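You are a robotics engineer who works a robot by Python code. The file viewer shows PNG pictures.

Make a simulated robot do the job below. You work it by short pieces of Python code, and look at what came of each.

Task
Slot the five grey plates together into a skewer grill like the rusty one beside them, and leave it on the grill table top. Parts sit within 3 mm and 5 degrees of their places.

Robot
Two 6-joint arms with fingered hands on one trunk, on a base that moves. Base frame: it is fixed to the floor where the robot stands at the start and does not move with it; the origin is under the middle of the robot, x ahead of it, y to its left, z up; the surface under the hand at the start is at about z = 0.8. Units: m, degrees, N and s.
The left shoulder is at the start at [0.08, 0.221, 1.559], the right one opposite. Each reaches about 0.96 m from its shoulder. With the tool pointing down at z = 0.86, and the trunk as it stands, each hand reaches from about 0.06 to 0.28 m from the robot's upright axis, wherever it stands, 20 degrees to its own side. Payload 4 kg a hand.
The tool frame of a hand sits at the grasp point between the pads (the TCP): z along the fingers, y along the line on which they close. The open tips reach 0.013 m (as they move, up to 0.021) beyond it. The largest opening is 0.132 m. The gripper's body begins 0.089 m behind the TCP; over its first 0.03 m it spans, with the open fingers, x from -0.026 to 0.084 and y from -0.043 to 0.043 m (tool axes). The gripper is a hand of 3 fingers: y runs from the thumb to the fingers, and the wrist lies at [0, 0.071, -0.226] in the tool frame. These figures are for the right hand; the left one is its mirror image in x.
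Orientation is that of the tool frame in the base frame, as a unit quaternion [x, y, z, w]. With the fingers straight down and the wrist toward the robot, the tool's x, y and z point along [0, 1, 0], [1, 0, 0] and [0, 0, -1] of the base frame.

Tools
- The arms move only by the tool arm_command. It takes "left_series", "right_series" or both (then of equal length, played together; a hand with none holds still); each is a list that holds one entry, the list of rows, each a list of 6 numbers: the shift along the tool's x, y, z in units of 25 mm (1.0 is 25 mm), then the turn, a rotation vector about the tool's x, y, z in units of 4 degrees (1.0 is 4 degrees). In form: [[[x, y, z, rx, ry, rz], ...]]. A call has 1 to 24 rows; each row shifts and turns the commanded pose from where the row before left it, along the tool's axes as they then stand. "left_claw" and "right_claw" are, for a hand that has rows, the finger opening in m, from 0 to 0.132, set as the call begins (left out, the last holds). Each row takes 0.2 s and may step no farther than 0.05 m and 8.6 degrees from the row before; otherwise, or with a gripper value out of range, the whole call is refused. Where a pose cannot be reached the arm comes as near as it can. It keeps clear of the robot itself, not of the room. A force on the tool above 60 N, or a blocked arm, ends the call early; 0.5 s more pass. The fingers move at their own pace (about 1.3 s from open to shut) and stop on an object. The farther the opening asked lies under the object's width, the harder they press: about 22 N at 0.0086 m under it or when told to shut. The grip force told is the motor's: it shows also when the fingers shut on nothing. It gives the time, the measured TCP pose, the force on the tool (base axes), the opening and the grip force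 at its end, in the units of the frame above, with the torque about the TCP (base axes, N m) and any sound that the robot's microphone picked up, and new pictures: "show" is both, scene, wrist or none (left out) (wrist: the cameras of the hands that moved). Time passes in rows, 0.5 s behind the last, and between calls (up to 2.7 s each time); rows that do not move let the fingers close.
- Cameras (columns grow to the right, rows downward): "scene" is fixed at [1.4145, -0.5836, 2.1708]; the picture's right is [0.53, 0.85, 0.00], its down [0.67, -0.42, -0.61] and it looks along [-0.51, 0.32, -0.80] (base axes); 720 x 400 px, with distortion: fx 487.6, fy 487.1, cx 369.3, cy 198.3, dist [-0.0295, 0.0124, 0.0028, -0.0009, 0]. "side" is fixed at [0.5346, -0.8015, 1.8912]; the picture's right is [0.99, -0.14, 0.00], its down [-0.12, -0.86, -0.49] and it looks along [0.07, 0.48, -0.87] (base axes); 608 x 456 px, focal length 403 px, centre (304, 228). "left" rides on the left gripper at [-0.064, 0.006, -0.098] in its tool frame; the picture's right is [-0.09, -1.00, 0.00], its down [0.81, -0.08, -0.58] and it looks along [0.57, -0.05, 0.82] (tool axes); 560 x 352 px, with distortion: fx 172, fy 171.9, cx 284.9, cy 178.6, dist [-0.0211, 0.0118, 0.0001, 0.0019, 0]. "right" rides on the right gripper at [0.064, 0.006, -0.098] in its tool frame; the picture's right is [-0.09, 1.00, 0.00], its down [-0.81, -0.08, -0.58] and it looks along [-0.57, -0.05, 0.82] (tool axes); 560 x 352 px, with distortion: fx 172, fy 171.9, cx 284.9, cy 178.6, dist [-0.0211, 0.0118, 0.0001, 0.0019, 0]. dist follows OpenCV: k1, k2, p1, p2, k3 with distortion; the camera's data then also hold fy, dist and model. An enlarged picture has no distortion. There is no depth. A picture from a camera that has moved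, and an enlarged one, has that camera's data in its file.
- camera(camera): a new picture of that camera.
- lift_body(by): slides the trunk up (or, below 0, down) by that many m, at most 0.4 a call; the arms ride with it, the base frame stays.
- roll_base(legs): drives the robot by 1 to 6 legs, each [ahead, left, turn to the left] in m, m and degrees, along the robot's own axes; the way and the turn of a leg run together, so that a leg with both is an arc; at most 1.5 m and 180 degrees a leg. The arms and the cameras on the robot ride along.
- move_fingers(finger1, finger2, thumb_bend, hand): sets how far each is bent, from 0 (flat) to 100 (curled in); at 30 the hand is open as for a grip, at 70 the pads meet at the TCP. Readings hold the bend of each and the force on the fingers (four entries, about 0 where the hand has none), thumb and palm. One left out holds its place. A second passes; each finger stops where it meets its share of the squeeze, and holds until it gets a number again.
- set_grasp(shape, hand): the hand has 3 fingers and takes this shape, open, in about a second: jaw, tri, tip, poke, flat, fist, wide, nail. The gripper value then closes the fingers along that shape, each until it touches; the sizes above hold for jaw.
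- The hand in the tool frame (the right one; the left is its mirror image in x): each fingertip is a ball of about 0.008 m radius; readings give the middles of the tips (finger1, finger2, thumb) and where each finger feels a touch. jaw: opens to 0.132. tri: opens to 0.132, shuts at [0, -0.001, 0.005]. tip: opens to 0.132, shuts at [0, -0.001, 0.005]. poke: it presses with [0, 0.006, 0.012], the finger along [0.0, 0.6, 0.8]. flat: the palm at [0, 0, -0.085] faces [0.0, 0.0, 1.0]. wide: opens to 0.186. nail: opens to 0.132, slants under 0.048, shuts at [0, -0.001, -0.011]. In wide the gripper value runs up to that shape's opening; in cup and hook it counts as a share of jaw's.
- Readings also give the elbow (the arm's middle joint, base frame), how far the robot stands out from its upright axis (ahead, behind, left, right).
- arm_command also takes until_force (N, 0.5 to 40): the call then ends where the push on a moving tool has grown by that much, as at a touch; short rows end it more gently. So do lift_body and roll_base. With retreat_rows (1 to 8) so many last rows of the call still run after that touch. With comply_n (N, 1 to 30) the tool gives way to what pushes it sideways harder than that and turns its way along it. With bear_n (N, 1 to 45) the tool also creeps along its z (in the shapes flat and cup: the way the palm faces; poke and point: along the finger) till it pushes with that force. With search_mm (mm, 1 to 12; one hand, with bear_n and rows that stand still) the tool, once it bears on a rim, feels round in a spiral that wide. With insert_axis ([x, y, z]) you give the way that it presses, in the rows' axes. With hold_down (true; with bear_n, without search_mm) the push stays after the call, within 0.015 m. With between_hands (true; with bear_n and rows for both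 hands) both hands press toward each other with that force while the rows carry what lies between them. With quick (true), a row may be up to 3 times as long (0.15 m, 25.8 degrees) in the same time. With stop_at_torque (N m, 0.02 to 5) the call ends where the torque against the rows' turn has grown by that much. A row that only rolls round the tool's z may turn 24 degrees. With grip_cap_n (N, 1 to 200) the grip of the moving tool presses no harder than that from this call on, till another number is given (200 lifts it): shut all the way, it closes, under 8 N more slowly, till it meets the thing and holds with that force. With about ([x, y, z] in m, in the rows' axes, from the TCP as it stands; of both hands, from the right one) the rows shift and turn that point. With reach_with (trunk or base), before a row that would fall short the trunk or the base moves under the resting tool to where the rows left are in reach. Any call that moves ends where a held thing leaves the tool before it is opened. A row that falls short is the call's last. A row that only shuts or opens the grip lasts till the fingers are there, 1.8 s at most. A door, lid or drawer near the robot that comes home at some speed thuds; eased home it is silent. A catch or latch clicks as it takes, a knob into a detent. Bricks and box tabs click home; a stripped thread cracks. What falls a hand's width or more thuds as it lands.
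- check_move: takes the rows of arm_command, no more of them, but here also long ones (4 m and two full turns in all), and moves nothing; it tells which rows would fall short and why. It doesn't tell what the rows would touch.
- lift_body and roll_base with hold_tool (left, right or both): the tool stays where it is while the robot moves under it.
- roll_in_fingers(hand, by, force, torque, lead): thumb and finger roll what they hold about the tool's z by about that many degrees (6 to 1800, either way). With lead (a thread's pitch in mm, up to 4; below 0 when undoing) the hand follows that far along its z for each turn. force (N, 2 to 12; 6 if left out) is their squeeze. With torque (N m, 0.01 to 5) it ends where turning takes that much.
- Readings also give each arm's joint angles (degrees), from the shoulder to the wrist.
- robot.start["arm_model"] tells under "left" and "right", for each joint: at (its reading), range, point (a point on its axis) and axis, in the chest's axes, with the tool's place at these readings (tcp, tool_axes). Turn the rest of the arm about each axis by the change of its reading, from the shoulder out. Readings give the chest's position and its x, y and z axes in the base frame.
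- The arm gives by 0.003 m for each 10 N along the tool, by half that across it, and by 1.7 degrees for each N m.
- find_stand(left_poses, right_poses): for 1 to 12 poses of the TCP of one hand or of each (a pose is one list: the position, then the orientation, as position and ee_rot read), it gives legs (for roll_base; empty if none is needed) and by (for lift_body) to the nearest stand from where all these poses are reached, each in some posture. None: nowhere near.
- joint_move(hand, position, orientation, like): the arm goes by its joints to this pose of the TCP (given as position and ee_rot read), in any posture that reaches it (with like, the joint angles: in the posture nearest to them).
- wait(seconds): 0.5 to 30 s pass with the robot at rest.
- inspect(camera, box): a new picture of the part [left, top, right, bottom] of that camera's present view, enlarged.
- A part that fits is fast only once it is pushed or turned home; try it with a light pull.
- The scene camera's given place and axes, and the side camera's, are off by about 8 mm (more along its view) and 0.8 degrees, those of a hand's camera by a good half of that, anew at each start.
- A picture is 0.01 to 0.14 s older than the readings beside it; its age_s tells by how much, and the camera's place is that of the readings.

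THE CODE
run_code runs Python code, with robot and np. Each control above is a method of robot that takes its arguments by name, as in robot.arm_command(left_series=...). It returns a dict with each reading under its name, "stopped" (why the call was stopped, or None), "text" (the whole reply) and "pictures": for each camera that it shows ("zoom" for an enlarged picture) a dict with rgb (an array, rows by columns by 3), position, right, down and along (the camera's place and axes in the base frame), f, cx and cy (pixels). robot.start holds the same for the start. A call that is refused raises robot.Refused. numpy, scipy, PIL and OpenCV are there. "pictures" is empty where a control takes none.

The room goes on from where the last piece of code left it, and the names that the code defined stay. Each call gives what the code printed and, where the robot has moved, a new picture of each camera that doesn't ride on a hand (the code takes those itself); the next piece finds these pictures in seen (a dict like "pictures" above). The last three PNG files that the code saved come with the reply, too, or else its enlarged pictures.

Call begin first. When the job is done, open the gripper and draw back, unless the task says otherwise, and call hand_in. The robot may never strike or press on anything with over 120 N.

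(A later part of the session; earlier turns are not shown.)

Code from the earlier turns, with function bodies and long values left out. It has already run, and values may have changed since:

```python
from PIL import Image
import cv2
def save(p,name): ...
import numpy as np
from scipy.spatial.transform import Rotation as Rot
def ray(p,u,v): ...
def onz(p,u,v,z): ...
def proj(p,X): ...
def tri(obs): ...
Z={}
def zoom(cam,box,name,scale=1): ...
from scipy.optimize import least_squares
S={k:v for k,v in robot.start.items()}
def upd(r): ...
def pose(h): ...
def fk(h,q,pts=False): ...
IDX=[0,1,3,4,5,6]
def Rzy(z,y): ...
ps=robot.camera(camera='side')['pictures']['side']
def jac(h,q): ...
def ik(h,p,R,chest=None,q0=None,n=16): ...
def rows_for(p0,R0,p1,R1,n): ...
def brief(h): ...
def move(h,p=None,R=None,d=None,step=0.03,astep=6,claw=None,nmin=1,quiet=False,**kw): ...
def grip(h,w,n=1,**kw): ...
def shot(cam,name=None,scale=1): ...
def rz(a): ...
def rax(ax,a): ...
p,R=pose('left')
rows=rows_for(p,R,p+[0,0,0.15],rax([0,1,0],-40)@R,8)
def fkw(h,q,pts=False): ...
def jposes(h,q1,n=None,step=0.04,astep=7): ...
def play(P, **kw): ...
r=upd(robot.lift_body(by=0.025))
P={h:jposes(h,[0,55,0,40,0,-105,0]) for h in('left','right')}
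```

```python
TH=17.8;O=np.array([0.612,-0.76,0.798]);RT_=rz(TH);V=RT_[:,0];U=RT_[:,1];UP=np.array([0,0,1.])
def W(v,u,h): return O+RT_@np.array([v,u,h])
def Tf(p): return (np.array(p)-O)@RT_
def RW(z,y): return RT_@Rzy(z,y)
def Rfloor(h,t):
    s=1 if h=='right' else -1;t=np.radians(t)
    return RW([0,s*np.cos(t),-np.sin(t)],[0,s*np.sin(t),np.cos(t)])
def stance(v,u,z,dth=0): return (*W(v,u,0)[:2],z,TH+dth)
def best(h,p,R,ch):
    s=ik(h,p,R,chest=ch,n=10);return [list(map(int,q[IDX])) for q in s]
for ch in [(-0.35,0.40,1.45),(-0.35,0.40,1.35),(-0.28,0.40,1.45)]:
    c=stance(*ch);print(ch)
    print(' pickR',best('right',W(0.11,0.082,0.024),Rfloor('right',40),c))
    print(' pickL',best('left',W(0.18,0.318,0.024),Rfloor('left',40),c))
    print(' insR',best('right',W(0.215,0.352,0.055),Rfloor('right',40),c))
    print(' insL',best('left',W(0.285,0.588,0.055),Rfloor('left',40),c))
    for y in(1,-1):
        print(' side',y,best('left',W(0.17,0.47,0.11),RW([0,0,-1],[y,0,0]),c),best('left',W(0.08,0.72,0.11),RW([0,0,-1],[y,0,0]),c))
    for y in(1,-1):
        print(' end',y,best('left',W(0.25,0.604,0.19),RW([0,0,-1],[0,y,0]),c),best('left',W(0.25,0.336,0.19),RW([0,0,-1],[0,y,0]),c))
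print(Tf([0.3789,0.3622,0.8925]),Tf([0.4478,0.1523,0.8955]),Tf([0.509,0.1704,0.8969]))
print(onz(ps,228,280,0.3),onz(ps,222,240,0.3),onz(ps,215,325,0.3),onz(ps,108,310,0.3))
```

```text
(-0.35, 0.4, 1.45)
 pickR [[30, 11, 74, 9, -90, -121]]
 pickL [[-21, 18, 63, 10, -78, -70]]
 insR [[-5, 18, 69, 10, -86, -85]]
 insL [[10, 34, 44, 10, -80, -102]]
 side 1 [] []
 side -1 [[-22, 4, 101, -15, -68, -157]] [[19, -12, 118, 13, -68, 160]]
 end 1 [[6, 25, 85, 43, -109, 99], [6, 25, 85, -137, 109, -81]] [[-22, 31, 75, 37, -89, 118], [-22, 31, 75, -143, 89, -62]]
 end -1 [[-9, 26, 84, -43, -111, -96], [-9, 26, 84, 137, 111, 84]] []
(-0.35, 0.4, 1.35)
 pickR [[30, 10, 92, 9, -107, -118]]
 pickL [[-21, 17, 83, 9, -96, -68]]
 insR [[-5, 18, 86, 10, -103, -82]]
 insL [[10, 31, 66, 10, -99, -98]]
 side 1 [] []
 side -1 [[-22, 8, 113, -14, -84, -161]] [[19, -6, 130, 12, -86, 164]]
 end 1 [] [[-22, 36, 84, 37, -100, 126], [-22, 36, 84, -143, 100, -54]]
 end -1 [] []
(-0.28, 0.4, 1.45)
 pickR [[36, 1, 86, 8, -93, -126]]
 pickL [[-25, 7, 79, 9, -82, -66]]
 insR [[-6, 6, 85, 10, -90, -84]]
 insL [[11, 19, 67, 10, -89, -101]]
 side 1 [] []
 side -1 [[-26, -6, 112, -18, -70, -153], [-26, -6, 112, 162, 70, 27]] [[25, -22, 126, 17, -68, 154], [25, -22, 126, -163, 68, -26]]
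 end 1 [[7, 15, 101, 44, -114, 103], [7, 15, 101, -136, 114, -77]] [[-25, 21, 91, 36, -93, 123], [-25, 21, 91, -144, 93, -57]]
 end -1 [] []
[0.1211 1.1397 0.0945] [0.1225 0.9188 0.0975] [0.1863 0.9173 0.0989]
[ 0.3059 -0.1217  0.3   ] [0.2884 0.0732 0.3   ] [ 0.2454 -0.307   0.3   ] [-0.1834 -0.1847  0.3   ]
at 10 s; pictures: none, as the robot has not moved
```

```python
def drive_to(v,u,dth=0,**kw):
    x,y,th=S['robot x, y, heading'];d=W(v,u,0)[:2]-[x,y];dl=rz(th)[:2,:2].T@d
    legs=[[float(dl[0]),float(dl[1]),0.]]
    if abs(TH+dth-th)>1.0: legs.append([0.,0.,float(TH+dth-th)])
    r=upd(robot.roll_base(legs=legs,**kw));x,y,th=S['robot x, y, heading'];print(r['stopped'],'robot v,u',Tf([x,y,0.798])[:2],th);return r
r=upd(robot.roll_base(legs=[[0,-0.2,0],[0,0,18]]));print(r['stopped'],S['robot x, y, heading'])
drive_to(-0.35,0.40)
brief('left');brief('right')
shot('left',scale=2);shot('right',scale=2);
```

```text
None [-0.0014, -0.1975, 17.6]
None robot v,u [-0.3454  0.4053] 18.1
left p [ 0.8508 -0.0146  1.1585] z [ 0.4767  0.1567 -0.865 ] y [0.8199 0.2758 0.5017] F [0.3, -0.9, 0.3] T [-0.03, 0.03, -0.04] w 0.1317 gf 0.0 q [0.1, 52.8, 0.0, 44.7, 0.0, -107.2, 0.0]
right p [ 0.9964 -0.4367  1.1598] z [ 0.4756  0.1572 -0.8655] y [0.8213 0.273  0.5009] F [-0.2, -0.4, 0.6] T [-0.05, 0.02, -0.01] w 0.0043 gf 0.2 q [0.3, 54.5, 0.0, 41.4, 0.0, -105.7, -0.3]
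at 15 s; pictures: scene, side, left.png, right.png
```

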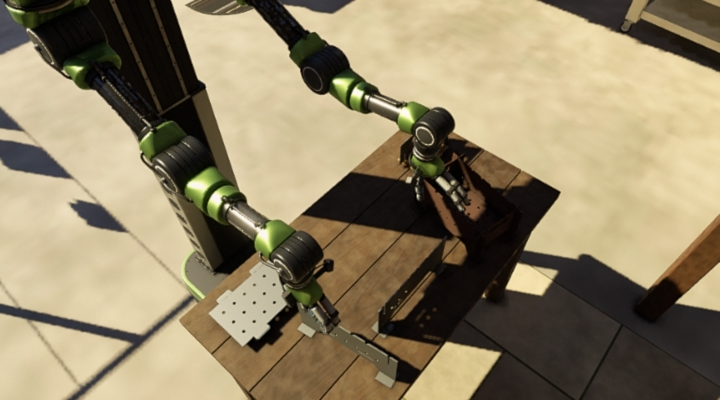

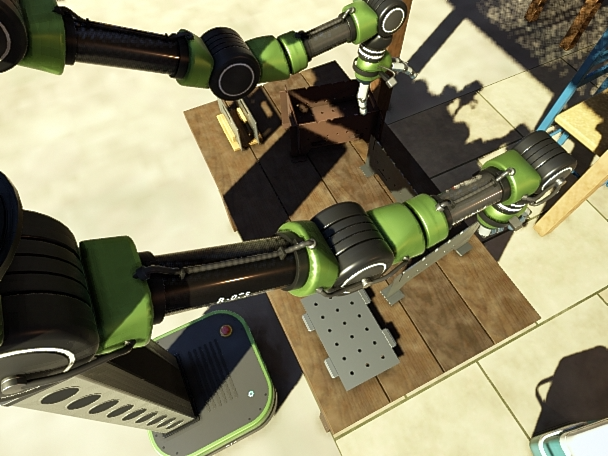

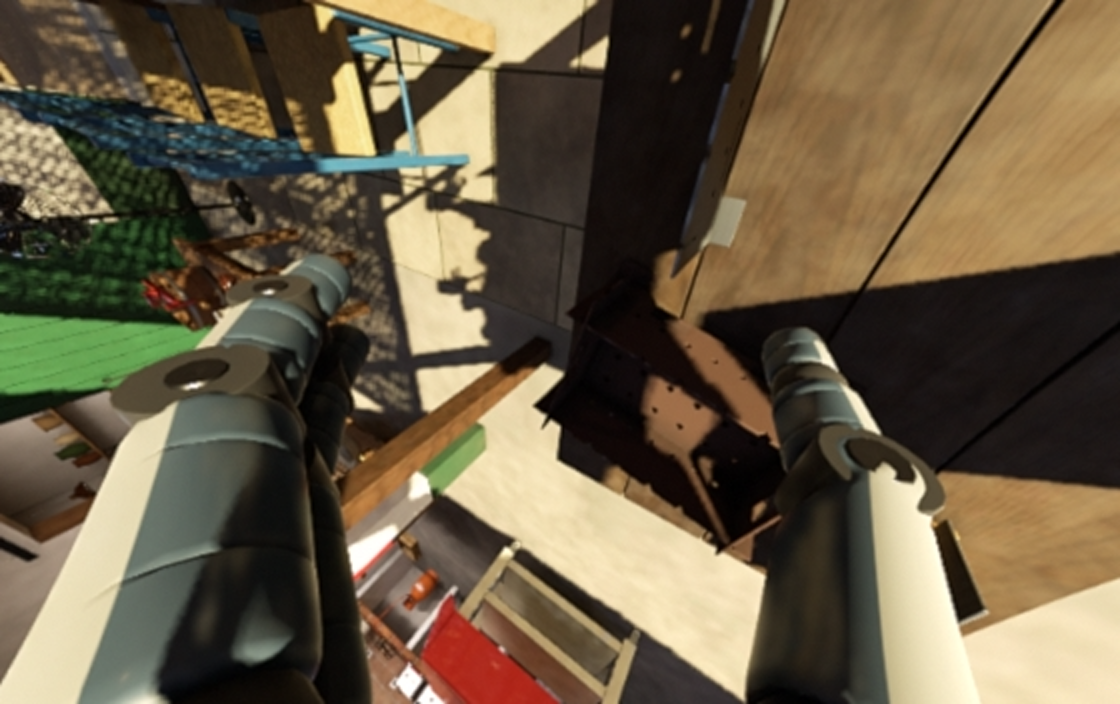

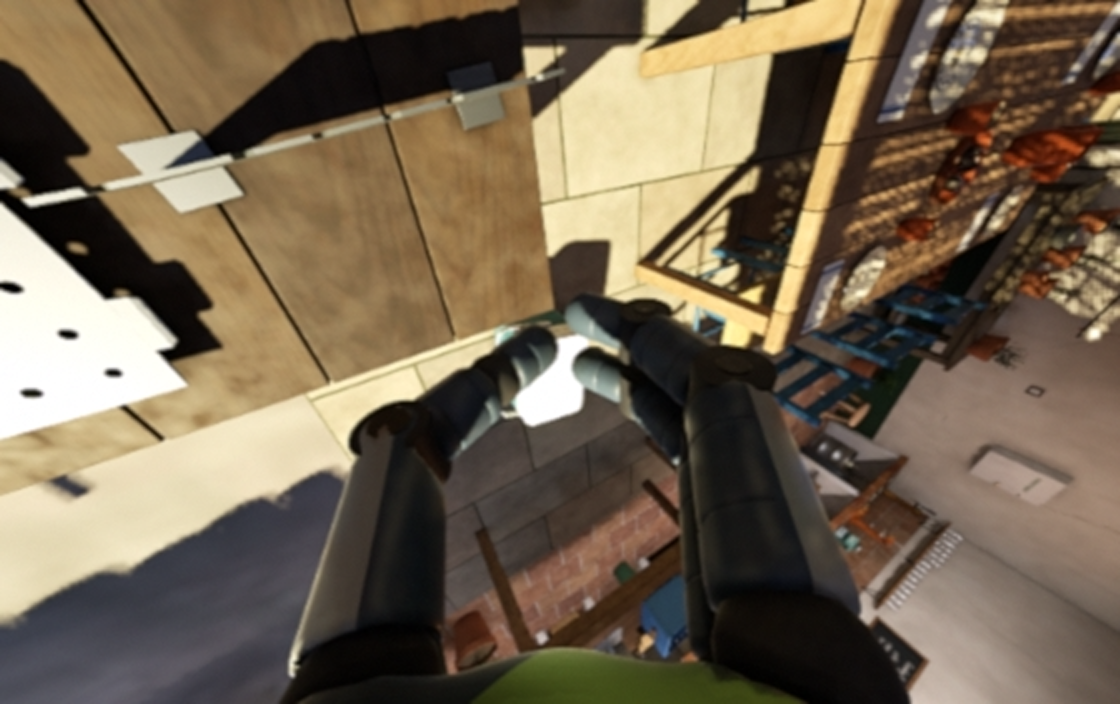

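```python
OBS={'table':([0.325,0.59,-0.4],[0.325,0.59,0.4],0),'floor':([0.1435,0.2,0.013],[0.095,0.132,0.013],0),
 'A':([0.476,0.52,0.074],[0.005,0.16,0.074],0),'B':([0.445,0.262,0.074],[0.16,0.005,0.074],7.8),
 'rusty':([0.43,0.855,0.075],[0.16,0.11,0.075],-12),'rack':([0.155,1.03,0.05],[0.06,0.112,0.05],0)}
def hand_spheres(h,p,R,w=None):
    s=1 if h=='right' else -1;w=S[h+'_grip_width'] if w is None else w;y=w/2+0.008;k=0.05+w*0.08
    L=[(0.012,y,0.005,.008),(-0.012,y,0.005,.008),(0,-y,0.004,.008),(0.012,k,-0.035,.012),(-0.012,k,-0.035,.012),(0,-k,-0.035,.012),
       (0,0.02,-0.105,.032),(0,-0.02,-0.105,.032),(0,0,-0.13,.04),(s*0.068,0.006,-0.105,.019),(0,0.026,-0.172,.045),(0,0.071,-0.226,.065)]
    L=np.array(L);return np.c_[L[:,:3]@R.T+p,L[:,3]]
def arm_spheres(h,q):
    p,R,P=fkw(h,q,True)
    return np.vstack([hand_spheres(h,p,R)]+[np.r_[P[3]+(P[5]-P[3])*t,0.065] for t in np.linspace(0,0.85,7)])
def clear(sp,skip=()):
    best=(9,None);X=(sp[:,:3]-O)@RT_
    for k,(c,e,a) in OBS.items():
        if k in skip: continue
        d=np.linalg.norm(np.maximum(np.abs((X-c)@rz(a))-e,0),axis=1)-sp[:,3]
        if d.min()<best[0]: best=(round(float(d.min()),3),k,int(d.argmin()))
    return best
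def other(h): return 'left' if h=='right' else 'right'
def plan(h,p,R,skip=(),like=None):
    q0=np.array(S[h+'_joint angles']);sol=ik(h,p,R,q0=q0 if like is None else like) or ik(h,p,R)
    if not sol: print('no ik');return None
    sol=[s for s in sol if np.sign(s[5])==np.sign(q0[5])] or sol
    q1=min(sol,key=lambda s:np.abs(s-q0).sum())
    so=arm_spheres(other(h),S[other(h)+'_joint angles']);cl=(9,);ca=9
    for t in np.linspace(0,1,25):
        sp=arm_spheres(h,q0+(q1-q0)*t);cl=min(cl,clear(sp,skip))
        ca=min(ca,(np.linalg.norm(sp[:,None,:3]-so[None,:,:3],axis=2)-sp[:,None,3]-so[None,:,3]).min())
    return q1,cl,round(float(ca),3)
def goto(h,p,R,minc=0.02,skip=(),like=None,step=0.04,astep=7,quiet=False,**kw):
    pl=plan(h,p,R,skip,like)
    if pl is None: raise Exception('no ik')
    q1,cl,ca=pl
    if cl[0]<minc or ca<0.015: raise Exception(f'clearance {pl}')
    L=jposes(h,q1,step=step,astep=astep);n=len(L)-1
    p0,R0=pose(h);e0=p0-L[0][0];e1=np.array(p)-L[-1][0]
    r0=Rot.from_matrix(R0@L[0][1].T).as_rotvec();r1=Rot.from_matrix(R@L[-1][1].T).as_rotvec()
    L=[(a+e0+(e1-e0)*i/n,Rot.from_rotvec(r0+(r1-r0)*i/n).as_matrix()@b) for i,(a,b) in enumerate(L)]
    rows=[rows_for(*L[i],*L[i+1],1)[0] for i in range(n)]
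    for i in range(0,n,24):
        r=upd(robot.arm_command(**{h+'_series':[rows[i:i+24]]},**kw))
        if r['stopped']: print('STOPPED',r['stopped']);break
    p2,R2=pose(h)
    if not quiet: print(h,'at',Tf(p2),'q',S[h+'_joint angles'],'clear',cl,ca,'err mm',np.round((p2-p)*1000,1),'deg',np.round(np.degrees(Rot.from_matrix(R2@R.T).as_rotvec()),2))
    return r
goto('right',W(0.13,0.13,0.12),Rfloor('right',60))
shot('right',scale=2);
```

```text
right at [0.1292 0.1274 0.1224] q [15.9, 4.2, 0.0, 82.2, -9.7, -83.4, -104.6] clear (0.07, 'B', 0) 0.272 err mm [ 0.1 -2.7  2.4] deg [-0.04 -0.17  0.15]
at 19 s; pictures: scene, side, right.png
```

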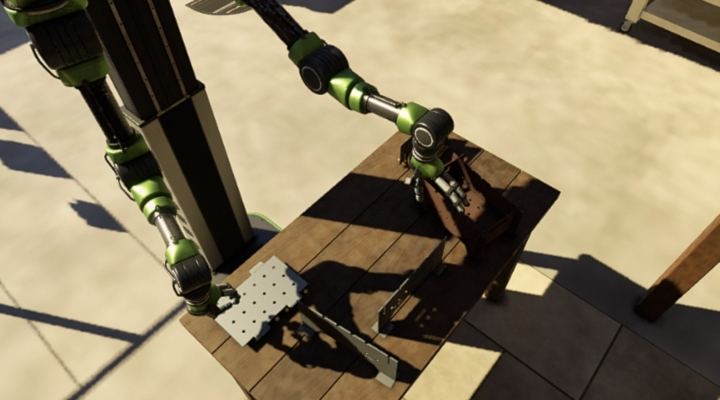

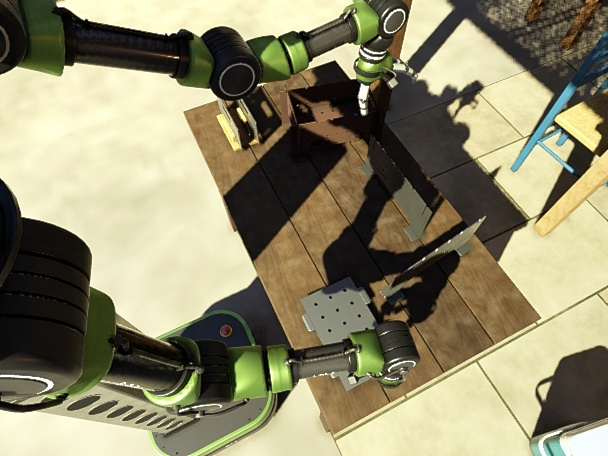

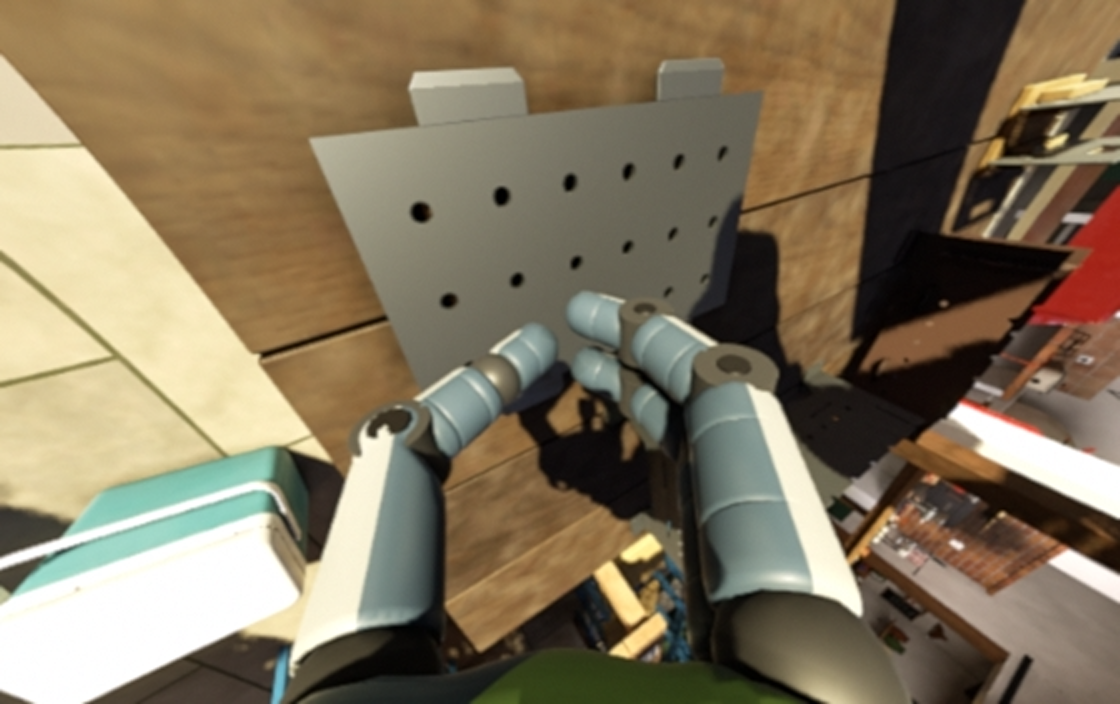

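```python
p=zoom('right',[195,20,285,76],'t1');print({k:v for k,v in p.items() if k!='rgb'},p['rgb'].shape)
p=zoom('right',[140,10,420,186],'t2');print({k:v for k,v in p.items() if k!='rgb'},p['rgb'].shape)
HOLES=np.array([[a*0.045,b*0.040,0] for a in(-1,0,1) for b in np.arange(6)-2.5])
print(np.round(proj(p,[W(*(h+[0.1435,0.2,0.025])) for h in HOLES]),0).tolist())
r=robot.camera(camera='right');print(r.keys());print(r['text'])
```

```text
{'position': array([ 0.6501, -0.6615,  1.0062]), 'right': array([-0.1784,  0.8493,  0.4969]), 'down': array([ 0.8822, -0.0857,  0.463 ]), 'along': array([ 0.4357,  0.521 , -0.734 ]), 'f': 1054.0, 'cx': 559.5, 'cy': 983.0, 'age_s': 0.027} (350, 560, 3)
{'position': array([ 0.6501, -0.6615,  1.0062]), 'right': array([-0.1784,  0.8493,  0.4969]), 'down': array([ 0.8822, -0.0857,  0.463 ]), 'along': array([ 0.4357,  0.521 , -0.734 ]), 'f': 338.5, 'cx': 291.0, 'cy': 335.2, 'age_s': 0.027} (350, 560, 3)
[[137.0, 197.0], [217.0, 181.0], [284.0, 168.0], [342.0, 157.0], [393.0, 147.0], [437.0, 138.0], [165.0, 283.0], [233.0, 263.0], [292.0, 246.0], [343.0, 231.0], [388.0, 218.0], [427.0, 206.0], [187.0, 348.0], [246.0, 327.0], [297.0, 307.0], [343.0, 290.0], [383.0, 275.0], [420.0, 261.0]]
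dict_keys(['stopped', 'text', 'taken', 'pictures'])
taken
at 19 s; pictures: t1.png, t2.png
```

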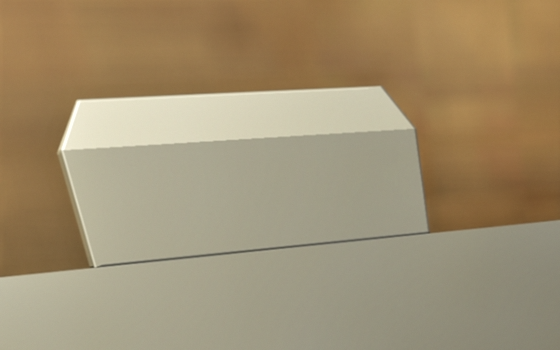

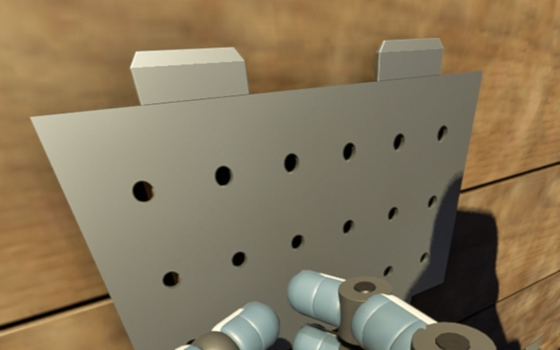

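```python
CAL={'left':np.zeros(6),'right':np.zeros(6),'scene':np.zeros(6),'side':np.zeros(6)}
def corr(p,c=None):
    c=CAL[p['cam']] if c is None else c
    Rc=np.stack([p['right0'],p['down0'],p['along0']],1);u,_,vt=np.linalg.svd(Rc);Rc=u@vt
    q=dict(p);q['position']=p['position0']+Rc@c[:3];R2=Rc@cv2.Rodrigues(np.array(c[3:6],float))[0]
    q['right'],q['down'],q['along']=R2.T;return q
def tag(p,cam):
    p=dict(p);p['cam']=cam
    for k in('position','right','down','along'): p[k+'0']=np.array(p[k],float)
    if cam in('left','right'): p['hand']=pose(cam)
    return corr(p)
SZ={'left':(560,352),'right':(560,352),'scene':(720,400),'side':(608,456)}
def write(p,name,scale=1,gain=None):
    im=np.asarray(p['rgb']).astype(np.uint8)
    if gain: im=(255*(im/255.)**gain).astype(np.uint8)
    if scale!=1: im=cv2.resize(im,None,fx=scale,fy=scale,interpolation=cv2.INTER_CUBIC)
    Image.fromarray(im).save(name+'.png')
def shot(cam,name=None,scale=1,show=True,gain=None):
    p=tag(robot.camera(camera=cam)['pictures'][cam],cam);name=name or cam;Z[name]=p
    if show: write(p,name,scale,gain)
    return p
def zoom(cam,box,name,scale=1,show=True,gain=None):
    w,h=SZ[cam];b=[int(max(0,box[0])),int(max(0,box[1])),int(min(w,box[2])),int(min(h,box[3]))]
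    p=tag(robot.inspect(camera=cam,box=b)['pictures']['zoom'],cam);Z[name]=p
    if show: write(p,name,scale,gain)
    return p
def zoom_at(cam,pts,name,pad=8,minw=None,**kw):
    p=shot(cam,'_',show=False);uv=proj(p,pts);w,h=SZ[cam]
    uv=np.clip(uv,0,[w,h]);lo=uv.min(0)-pad;hi=uv.max(0)+pad
    minw=minw or w/6;c=(lo+hi)/2;s=np.maximum(hi-lo,[minw,minw*h/w])/2
    c=np.clip(c,np.minimum(s,[w/2,h/2]),np.maximum([w,h]-s,[w/2,h/2]))
    return zoom(cam,[*(c-s),*(c+s)],name,**kw)
def lookpose(h,target,dirv,dist,ytool,pix=(285,90)):
    # tool pose whose camera sees target (world) at pixel pix from distance dist; dirv = tool z
    R=Rzy(dirv,ytool);return aim(h,target,R,dist,pix),R
def aim(h,target,R,dist,pix=(285,90)):
    s=1 if h=='right' else -1
    c=np.array([s*0.064,0.006,-0.098]);r=np.array([-0.09,s*1.0,0]);d=np.array([-s*0.81,-0.08,-0.58]);a=np.array([-s*0.57,-0.05,0.82])
    v=a+r*(pix[0]-285)/172+d*(pix[1]-178.6)/172;v/=np.linalg.norm(v)
    return np.array(target)-R@(c+v*dist)
FC=W(0.1435,0.2,0.025);HW=np.array([W(*(h+[0.1435,0.2,0.025])) for h in HOLES])
VIEWS=[]
for k,(yaw,t,roll,dist) in enumerate([(0,60,0,0.2),(0,40,0,0.2),(0,85,0,0.2),(45,60,0,0.19),(-45,70,0,0.19),(-80,60,0,0.2),(20,70,25,0.2),(0,60,-25,0.24)]):
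    R=rz(yaw)@rax(U,roll)@Rfloor('right',t);p=aim('right',FC,R,dist,(285,85))
    try: goto('right',p,R)
    except Exception as e: print(k,e);continue
    upd(robot.wait(seconds=0.5))
    VIEWS.append(zoom_at('right',HW,f'v{k}',pad=14,show=False))
def montage(ps,name,cols=3,gain=None):
    ims=[np.asarray(p['rgb'] if isinstance(p,dict) else p).astype(np.uint8) for p in ps];H=max(i.shape[0] for i in ims);Wd=max(i.shape[1] for i in ims)
    M=np.zeros((H*((len(ims)+cols-1)//cols),Wd*cols,3),np.uint8)
    for k,i in enumerate(ims): M[k//cols*H:k//cols*H+i.shape[0],k%cols*Wd:k%cols*Wd+i.shape[1]]=i
    if gain: M=(255*(M/255.)**gain).astype(np.uint8)
    Image.fromarray(M).save(name+'.png')
montage(VIEWS,'m')
```

```text
right at [0.1826 0.1457 0.1087] q [12.1, 12.7, 0.0, 69.2, -9.6, -80.2, -99.7] clear (0.071, 'floor', 2) 0.401 err mm [-2.3 -0.5 -1.1] deg [ 0.21  0.38 -0.43]
right at [0.1863 0.1156 0.0887] q [23.9, 23.6, 0.0, 43.7, 9.7, -71.0, -117.0] clear (0.035, 'floor', 5) 0.403 err mm [ 2.7 -3.5  2.7] deg [-0.04 -0.29  0.21]
right at [0.1849 0.1891 0.1241] q [-6.5, 11.2, 0.0, 74.0, -34.5, -89.8, -81.7] clear (0.036, 'floor', 5) 0.323 err mm [-0.9  2.6 -0.8] deg [0.19 0.17 0.17]
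right at [0.2097 0.1947 0.1005] q [3.3, 23.2, 0.0, 52.6, -7.5, -68.2, -135.4] clear (0.055, 'floor', 2) 0.324 err mm [ 1.   0.1 -0.7] deg [-0.19 -0.18 -0.2 ]
right at [0.1471 0.1441 0.1087] q [7.2, 4.3, 0.0, 80.8, -15.9, -97.3, -52.5] clear (0.06, 'floor', 2) 0.36 err mm [-1.  -0.9  0.1] deg [-0.12  0.03  0.56]
right at [0.0953 0.15   0.1101] q [8.3, -10.3, 0.0, 95.4, -3.1, -94.6, -17.4] clear (0.062, 'floor', 2) 0.394 err mm [-1.6 -0.2  0.3] deg [-0.1   0.12 -0.39]
no ik
6 no ik
right at [0.1278 0.1242 0.1486] q [21.6, -10.3, 0.0, 98.1, -0.3, -60.9, -108.9] clear (0.069, 'floor', 2) 0.408 err mm [ 1.7 -1.1 -0.1] deg [ 0.35 -0.03  0.14]
at 39 s; pictures: scene, side, m.png
```

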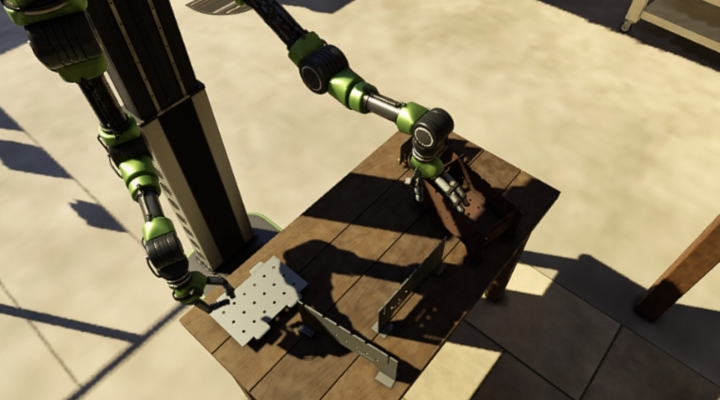

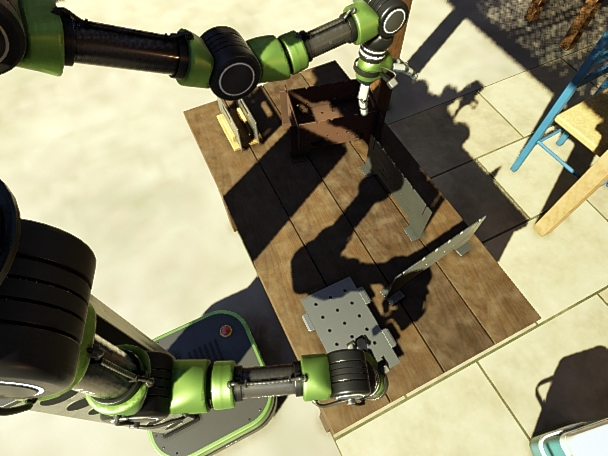

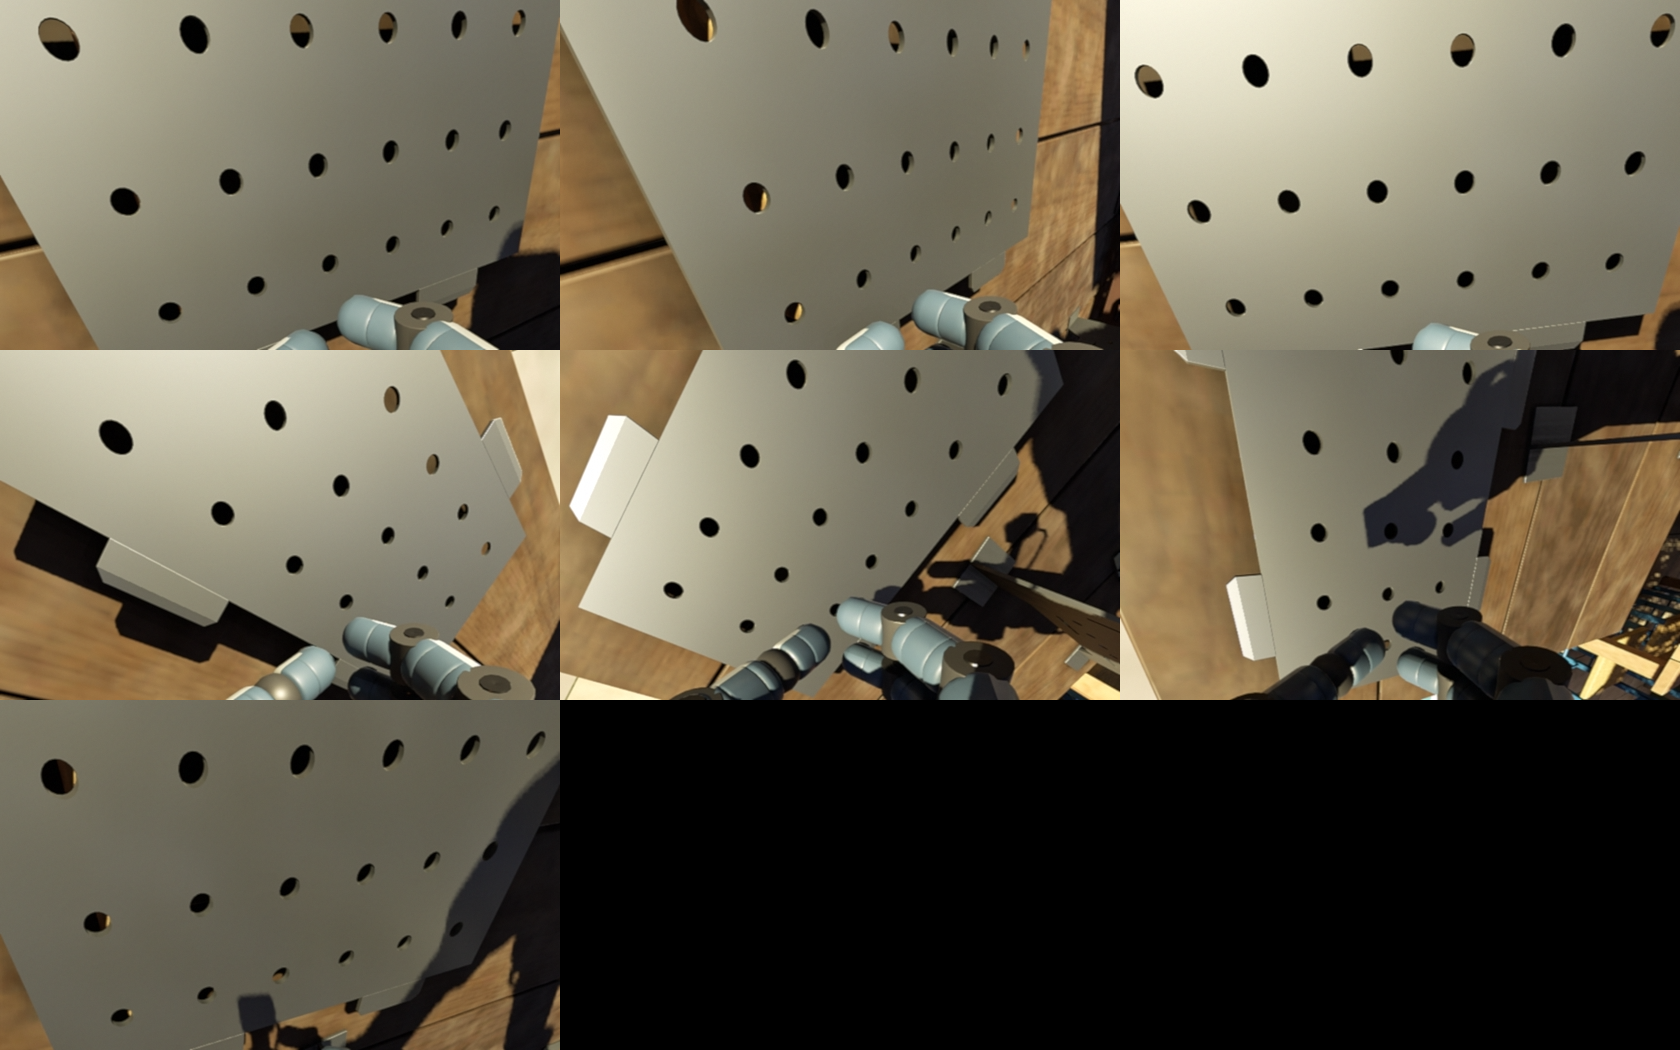

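```python
goto('right',W(0.15,-0.12,0.25),Rfloor('right',40))
VL=[]
for k,(yaw,t,roll,dist) in enumerate([(0,60,0,0.24),(0,40,0,0.2),(0,75,0,0.2),(-45,60,0,0.2),(45,60,0,0.2),(80,55,0,0.2),(0,55,25,0.24),(0,55,-20,0.22)]):
    R=rz(yaw)@rax(U,roll)@Rfloor('left',t);p=aim('left',FC,R,dist,(285,95))
    try: goto('left',p,R)
    except Exception as e: print(k,e);continue
    upd(robot.wait(seconds=0.5))
    VL.append(zoom_at('left',HW,f'vl{k}',pad=14,show=False))
montage(VL,'m')
```

```text
right at [ 0.1521 -0.1191  0.2512] q [46.6, 36.7, 0.0, 50.5, 6.9, -94.3, -135.9] clear (0.098, 'floor', 2) 0.438 err mm [1.7 1.5 1.2] deg [-0.13  0.26 -0.16]
left at [0.1721 0.275  0.139 ] q [-34.6, 25.3, 0.0, 55.8, -8.2, -86.5, -54.8] clear (0.057, 'B', 0) 0.301 err mm [ 1.7  3.  -4.6] deg [-0.03 -0.09  0.09]
1 clearance (array([-27.,  27.,   0.,  37.,  11., -60., -69.]), (-0.006, 'floor', 2), 0.304)
no ik
2 no ik
no ik
3 no ik
left at [0.1297 0.2581 0.1101] q [-43.0, 18.6, 0.0, 61.0, -0.7, -89.5, -2.5] clear (0.031, 'floor', 2) 0.256 err mm [ 1.6 -2.   1. ] deg [ 0.31 -0.01 -0.15]
left at [0.0906 0.2433 0.105 ] q [-52.8, 15.3, 0.0, 63.9, 3.5, -82.8, 42.2] clear (0.026, 'floor', 2) 0.199 err mm [0.6 1.2 0.8] deg [-0.02  0.03  0.35]
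no ik
6 no ik
left at [0.138  0.2724 0.1263] q [-41.1, 8.6, 0.0, 74.1, -17.6, -71.2, -44.5] clear (0.029, 'floor', 2) 0.197 err mm [-0.6  0.7  1.6] deg [-0.09 -0.09 -0.09]
at 54 s; pictures: scene, side, m.png
```

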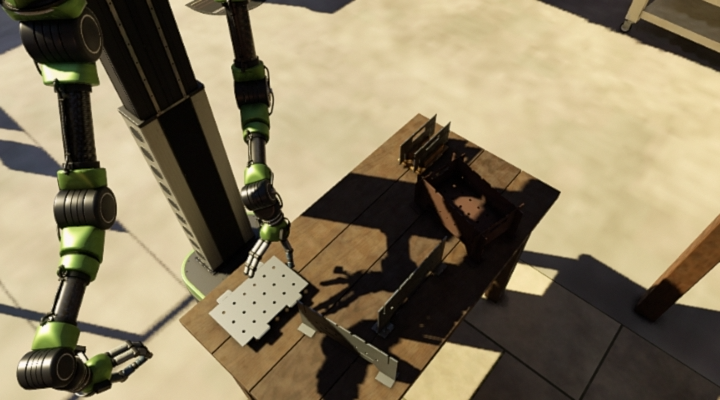

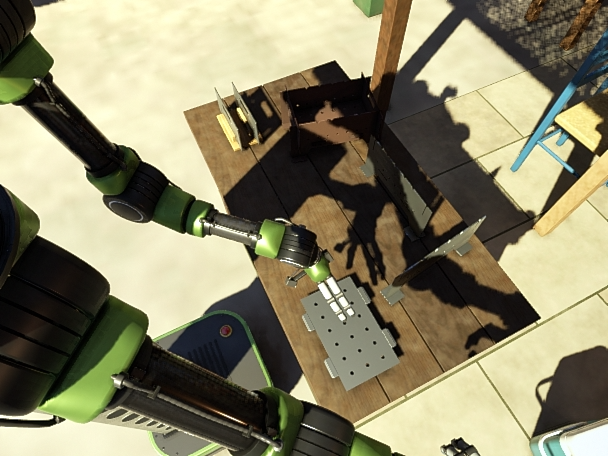

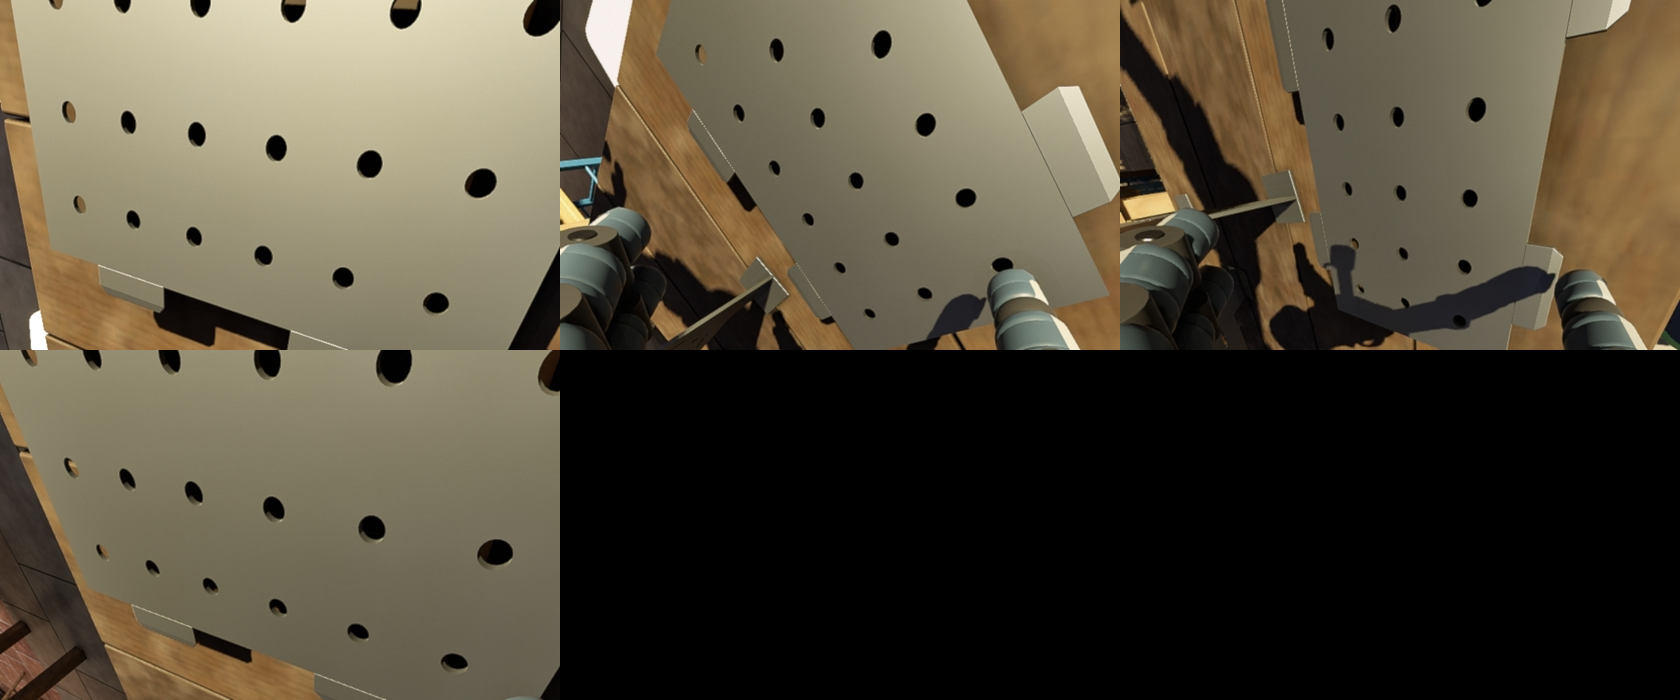

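```python
def rect(p,c,ex,ey,hx,hy,res):
    xs=np.arange(-hx,hx+1e-9,res);ys=np.arange(-hy,hy+1e-9,res);X,Y=np.meshgrid(xs,ys)
    uv=proj(p,np.array(c)+X.reshape(-1,1)*ex+Y.reshape(-1,1)*ey)+OFF
    mx=uv[:,0].reshape(X.shape).astype(np.float32);my=uv[:,1].reshape(X.shape).astype(np.float32)
    im=np.asarray(p['rgb']).astype(np.uint8);ok=(mx>1)&(my>1)&(mx<im.shape[1]-2)&(my<im.shape[0]-2)
    return cv2.remap(im,mx,my,cv2.INTER_LINEAR),ok,xs,ys
OFF=0.
def find_hole(p,c,ex,ey,r=None,half=0.013):
    im,ok,xs,ys=rect(p,c,ex,ey,half,half,0.00015)
    if ok.mean()<0.6: return None
    f=im.astype(float);med=np.median(f[ok],0)
    if med.mean()<45: return None
    d=np.linalg.norm(f-med,axis=2)/np.linalg.norm(med)
    ch=f/(f.sum(2,keepdims=True)+30)-med/(med.sum()+30)
    m=((d>0.42)|((ch[...,0]-ch[...,2])>0.09))&ok
    m=cv2.morphologyEx(m.astype(np.uint8),cv2.MORPH_CLOSE,np.ones((5,5),np.uint8))
    cs,_=cv2.findContours(m,cv2.RETR_EXTERNAL,cv2.CHAIN_APPROX_NONE)
    cs=[k for k in cs if 15<cv2.contourArea(k)*0.0225<95]
    if len(cs)!=1: return None
    k=cs[0][:,0];
    if k.min()<2 or k.max()>len(xs)-3 or not cv2.erode(ok.astype(np.uint8),np.ones((7,7),np.uint8))[k[:,1],k[:,0]].all(): return None
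    pts=np.c_[xs[k[:,0]],ys[k[:,1]]];c0=pts.mean(0)
    dv=p['position']-c;dv=np.array([dv@ex,dv@ey]);dv/=np.linalg.norm(dv)
    rel=pts-c0;sel=rel@dv>0.1*np.linalg.norm(rel,axis=1);q=pts[sel]
    if r is None: s=least_squares(lambda x:(np.linalg.norm(q-x[:2],axis=1)-x[2])*1e3,[*c0,0.0045])
    else: s=least_squares(lambda x:(np.linalg.norm(q-x[:2],axis=1)-r)*1e3,[*c0])
    if np.std(s.fun)>0.2: return None
    return c+s.x[0]*ex+s.x[1]*ey,(s.x[2] if r is None else r)
FP=np.array([0.1435,0.2,0.025,0,0.045,0.04,0,0])
def holes_w(FP):
    Rf=RT_@rz(FP[3])@Rot.from_rotvec(np.radians([FP[6],FP[7],0])).as_matrix()
    return W(*FP[:3])+(HOLES/[0.045,0.04,1]*[FP[4],FP[5],0])@Rf.T,Rf
ALL=VIEWS+VL
def detect(r,half):
    hw,Rf=holes_w(FP);ob=[];rr=[]
    for i,p in enumerate(ALL):
        p=corr(p)
        for j,c in enumerate(hw):
            o=find_hole(p,c,Rf[:,0],Rf[:,1],r,half)
            if o: ob.append((i,j,proj(p,o[0])[0]));rr.append(o[1])
    return ob,rr
def solve(ob):
    def f(x):
        hw,_=holes_w(x[:8]);out=[]
        for i,p in enumerate(ALL):
            js=[o[1] for o in ob if o[0]==i]
            if not js: continue
            q=corr(p,x[8:14] if p['cam']=='right' else x[14:20]);uv=np.array([o[2] for o in ob if o[0]==i])
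            out.append(((proj(q,hw[js])-uv)/q['f']*((hw[js]-q['position'])@q['along'])[:,None]*1000).ravel())
        return np.r_[np.concatenate(out),x[8:11]/0.005*.3,x[11:14]/0.008*.3,x[14:17]/0.005*.3,x[17:20]/0.008*.3,x[6:8]*2]
    return least_squares(f,np.r_[FP,CAL['right'],CAL['left']],loss='soft_l1',f_scale=0.5,x_scale=np.r_[[.001]*3,.1,.001,.001,.1,.1,[.001]*12])
r_=None
for it in range(3):
    ob,rr=detect(r_,0.016 if it==0 else 0.009);s=solve(ob);FP=s.x[:8];CAL['right']=s.x[8:14];CAL['left']=s.x[14:20]
    if it==1: r_=np.median(rr)
    print(len(ob),[sum(o[0]==i for o in ob) for i in range(len(ALL))],np.median(rr),'rms',np.std(s.fun),FP,CAL['right'],CAL['left'])
k=0
for i in range(len(ALL)):
    n=2*sum(o[0]==i for o in ob);e=s.fun[k:k+n].reshape(-1,2);k+=n;print(i,e.mean(0),e.std(0))
```

```text
133 [18, 10, 18, 13, 14, 6, 16, 5, 14, 10, 9] 0.004830112320771036 rms 0.6619483484630385 [ 0.1359  0.2051  0.0326  0.4489  0.0449  0.04   -0.0629 -0.2458] [-0.0006 -0.0032 -0.0056 -0.0027  0.018  -0.0016] [ 0.0016 -0.003   0.0088 -0.0139 -0.0049 -0.0055]
138 [18, 10, 18, 13, 13, 6, 16, 11, 14, 10, 9] 0.004663891407730244 rms 0.6586898895660063 [ 0.1358  0.2052  0.0328  0.6183  0.0452  0.0403 -0.0969 -0.3099] [-0.0006 -0.0024 -0.0073 -0.0028  0.0201 -0.0041] [ 0.0021 -0.003   0.0072 -0.0187 -0.0064 -0.0087]
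136 [18, 10, 18, 12, 13, 6, 16, 11, 14, 10, 8] 0.004663891407730244 rms 0.6609128328642605 [ 0.1358  0.2052  0.0327  0.6965  0.0452  0.0403 -0.115  -0.3517] [-0.0008 -0.0024 -0.0071 -0.0026  0.0213 -0.005 ] [ 0.002  -0.0033  0.0073 -0.02   -0.006  -0.009 ]
0 [1.2888 1.3273] [0.1708 0.2156]
1 [-0.8677  0.4071] [0.1041 0.3086]
2 [ 0.0744 -0.806 ] [0.1526 0.1329]
3 [-0.0377 -0.0794] [0.4534 0.1665]
4 [-0.9738 -0.3616] [0.1032 0.051 ]
5 [ 0.2145 -0.1857] [0.1265 0.0526]
6 [-0.0403  0.1591] [0.0556 0.1553]
7 [-0.3321  0.3612] [0.3847 0.1774]
8 [ 0.0317 -0.6272] [0.2735 0.381 ]
9 [0.1133 0.0763] [0.2008 0.3305]
10 [0.215  0.1724] [0.5485 0.2494]
at 54 s; pictures: none, as the robot has not moved
```

```python
def solve2(ob):
    n=len(ALL)
    def f(x):
        hw,_=holes_w(x[:8]);out=[]
        for i,p in enumerate(ALL):
            js=[o[1] for o in ob if o[0]==i]
            if not js: continue
            q=corr(p,(x[8:14] if p['cam']=='right' else x[14:20])+x[20+6*i:26+6*i]);uv=np.array([o[2] for o in ob if o[0]==i])
            out.append(((proj(q,hw[js])-uv)/q['f']*((hw[js]-q['position'])@q['along'])[:,None]*1000/0.12).ravel())
        return np.r_[np.concatenate(out),x[8:11]/0.004,x[11:14]/0.007,x[14:17]/0.004,x[17:20]/0.007,x[6:8]/0.05,(x[20:].reshape(-1,6)/[.0005,.0005,.0005,.002,.002,.002]).ravel()]
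    return least_squares(f,np.r_[FP,CAL['right'],CAL['left'],np.zeros(6*n)],loss='soft_l1',f_scale=2,x_scale=np.r_[[.001]*3,.1,.001,.001,.1,.1,[.001]*(12+6*n)],max_nfev=30)
for OFF in(-0.5,0.):
    ob,rr=detect(r_,0.009);s=solve2(ob);print(OFF,s.cost,s.x[:8],s.x[8:14],s.x[14:20])
print(s.x[20:].reshape(-1,6)*1000)
print(np.sqrt(np.diag(np.linalg.inv(s.jac.T@s.jac)))[:20]*1000)
FP=s.x[:8];CAL['right']=s.x[8:14];CAL['left']=s.x[14:20]
def draw_tips(h,p,sc=2):
    im=cv2.resize(np.asarray(p['rgb']).astype(np.uint8),None,fx=sc,fy=sc,interpolation=cv2.INTER_CUBIC);pp,R=p['hand']
    for t in S[h+'_fingertips']:
        c=pp+R@np.array(t);d=c-p['position'];d/=np.linalg.norm(d);a=np.cross(d,UP);a/=np.linalg.norm(a);b=np.cross(d,a)
        for uv in proj(p,[c+0.008*(a*np.cos(k)+b*np.sin(k)) for k in np.linspace(0,6.28,40)]): cv2.circle(im,tuple(int(x) for x in (uv+.5)*sc),1,(255,0,0),-1)
    return im
grip('left',0.004)
montage([draw_tips(h,zoom(h,[220,120,350,215],'_',show=False),1) for h in('left','right')],'m',2)
```

```text
-0.5 38.701810419723984 [ 0.1359  0.206   0.0328  0.1137  0.0458  0.0407 -0.0242 -0.0019] [ 0.0011 -0.0011 -0.0088  0.0005  0.008   0.0016] [ 0.0004  0.0012  0.007  -0.0018 -0.0005 -0.0006]
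0.0 40.868416302484974 [ 0.1359  0.206   0.0329  0.1185  0.0458  0.0407 -0.017  -0.0033] [ 0.0013 -0.001  -0.0093 -0.001   0.009   0.0015] [ 0.0004  0.0016  0.0067 -0.002   0.0008 -0.0005]
[[ 1.2434  1.0121 -0.463  -2.5958  0.8177  1.8658]
 [-0.6187  0.3613 -0.4787 -1.169  -1.7952 -0.0937]
 [ 0.1422 -0.4607  0.0413  0.9431  2.1498 -1.204 ]
 [ 0.1723 -0.21    0.7092 -1.7789 -0.0798 -1.9144]
 [-0.9038 -0.5436  0.249   1.8986 -1.1     0.984 ]
 [-0.0331 -0.4341 -0.2853  1.4458 -0.336   0.5359]
 [ 0.1619  0.4812  0.1725  0.8688  1.0702 -0.0817]
 [-0.1414  0.2689  0.4529 -0.9535 -0.6056 -0.9282]
 [-0.0627 -0.1675 -0.9103  0.9427 -0.002   0.0175]
 [-0.1961  0.2392 -0.4196 -0.4774 -0.351   0.7545]
 [ 0.4373 -0.3179  1.0613  0.3261  1.0518  0.1012]]
[  0.3303   0.3247   0.8038 148.1215   0.4333   0.3851  44.5175  42.9277   0.4937   1.1066   1.9494   1.7162   1.7104   2.0244   0.5725   1.143
   1.9411   2.0324   1.9571   2.1027]
left p [ 0.66   -0.4588  0.9243] z [ 0.4427 -0.4607 -0.7693] y [ 0.0619 -0.8401  0.5388] F [0.5, -0.1, 0.2] T [-0.01, 0.01, 0.0] w 0.0056 gf 0.1 q [-41.1, 8.6, 0.0, 74.1, -17.6, -71.2, -44.4]
  bend [68.0, 68.0, 69.0] ff [0.0, 0.1, 0.1, 0.0, 0.1, 0.1] tips [[-0.0124, 0.0107, 0.0054], [0.0123, 0.0112, 0.0048], [0.0, -0.0099, 0.0044]] None
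at 59 s; pictures: scene, side, m.png
```

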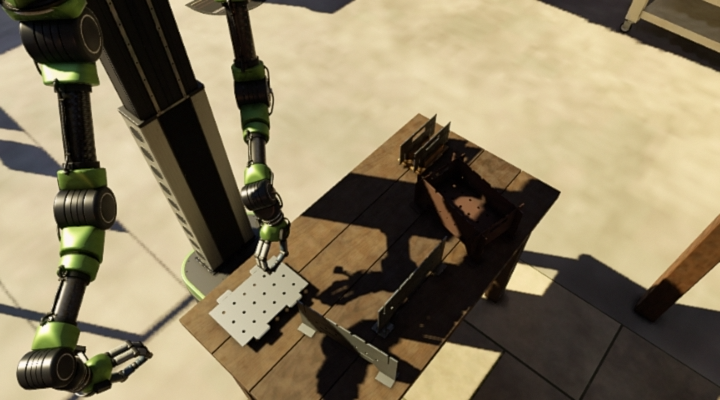

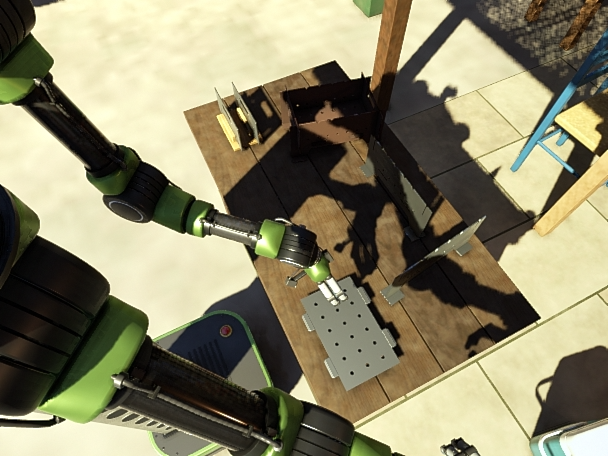

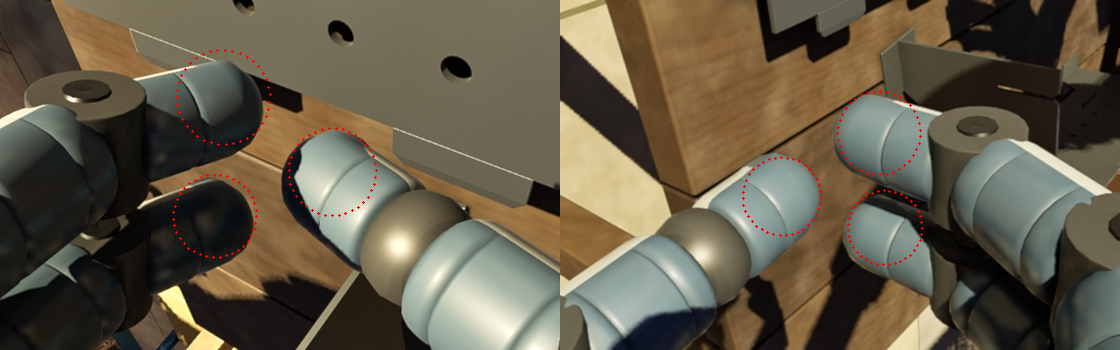

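```python
OFF=-0.25
OBS['floor']=([0.136,0.206,0.0165],[0.097,0.134,0.0165],0)
goto('right',W(0.11,-0.03,0.0),Rfloor('right',22),minc=0.0) if plan('right',W(0.11,-0.03,0.0),Rfloor('right',22))[1][0]>0.005 else goto('right',W(0.13,-0.05,0.04),Rfloor('right',20),minc=0.01)
shot('right',scale=2)
zoom_at('right',[W(0.05,0.07,0.0),W(0.22,0.07,0.04),W(0.05,0.34,0.04)],'z1',scale=2);
```

```text
no ik
Traceback (most recent call last):
  File "code21", line 4, in <module>
    goto('right',W(0.11,-0.03,0.0),Rfloor('right',22),minc=0.0) if plan('right',W(0.11,-0.03,0.0),Rfloor('right',22))[1][0]>0.005 else goto('right',W(0.13,-0.05,0.04),Rfloor('right',20),minc=0.01)
                                                                   ~~~~~~~~~~~~~~~~~~~~~~~~~~~~~~~~~~~~~~~~~~~~~~~~~~^^^
TypeError: 'NoneType' object is not subscriptable
at 59 s; pictures: none, as the robot has not moved
```

```python
goto('left',W(0.25,0.5,0.25),Rfloor('left',35))
r=upd(robot.lift_body(by=-0.12));print(r['stopped'],S['chest position'])
print(plan('right',W(0.13,-0.04,0.03),Rfloor('right',22)))
goto('right',W(0.13,-0.04,0.03),Rfloor('right',22),minc=0.01)
shot('right',scale=2)
zoom_at('right',[W(0.05,0.07,0.0),W(0.22,0.07,0.04),W(0.05,0.34,0.04)],'z1',scale=2);
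```

```text
left at [0.2504 0.5002 0.2532] q [1.7, 21.1, 0.0, 74.1, 15.1, -95.4, -90.7] clear (0.078, 'floor', 2) 0.282 err mm [0.3 0.3 3.2] deg [ 0.02 -0.12  0.17]
None [0.1636, -0.4807, 1.4649]
no ik
None
no ik
Traceback (most recent call last):
  File "code22", line 5, in <module>
    goto('right',W(0.13,-0.04,0.03),Rfloor('right',22),minc=0.01)
    ~~~~^^^^^^^^^^^^^^^^^^^^^^^^^^^^^^^^^^^^^^^^^^^^^^^^^^^^^^^^^
  File "code15", line 33, in goto
    if pl is None: raise Exception('no ik')
                   ^^^^^^^^^^^^^^^^^^^^^^^^
Exception: no ik
at 64 s; pictures: scene, side
```

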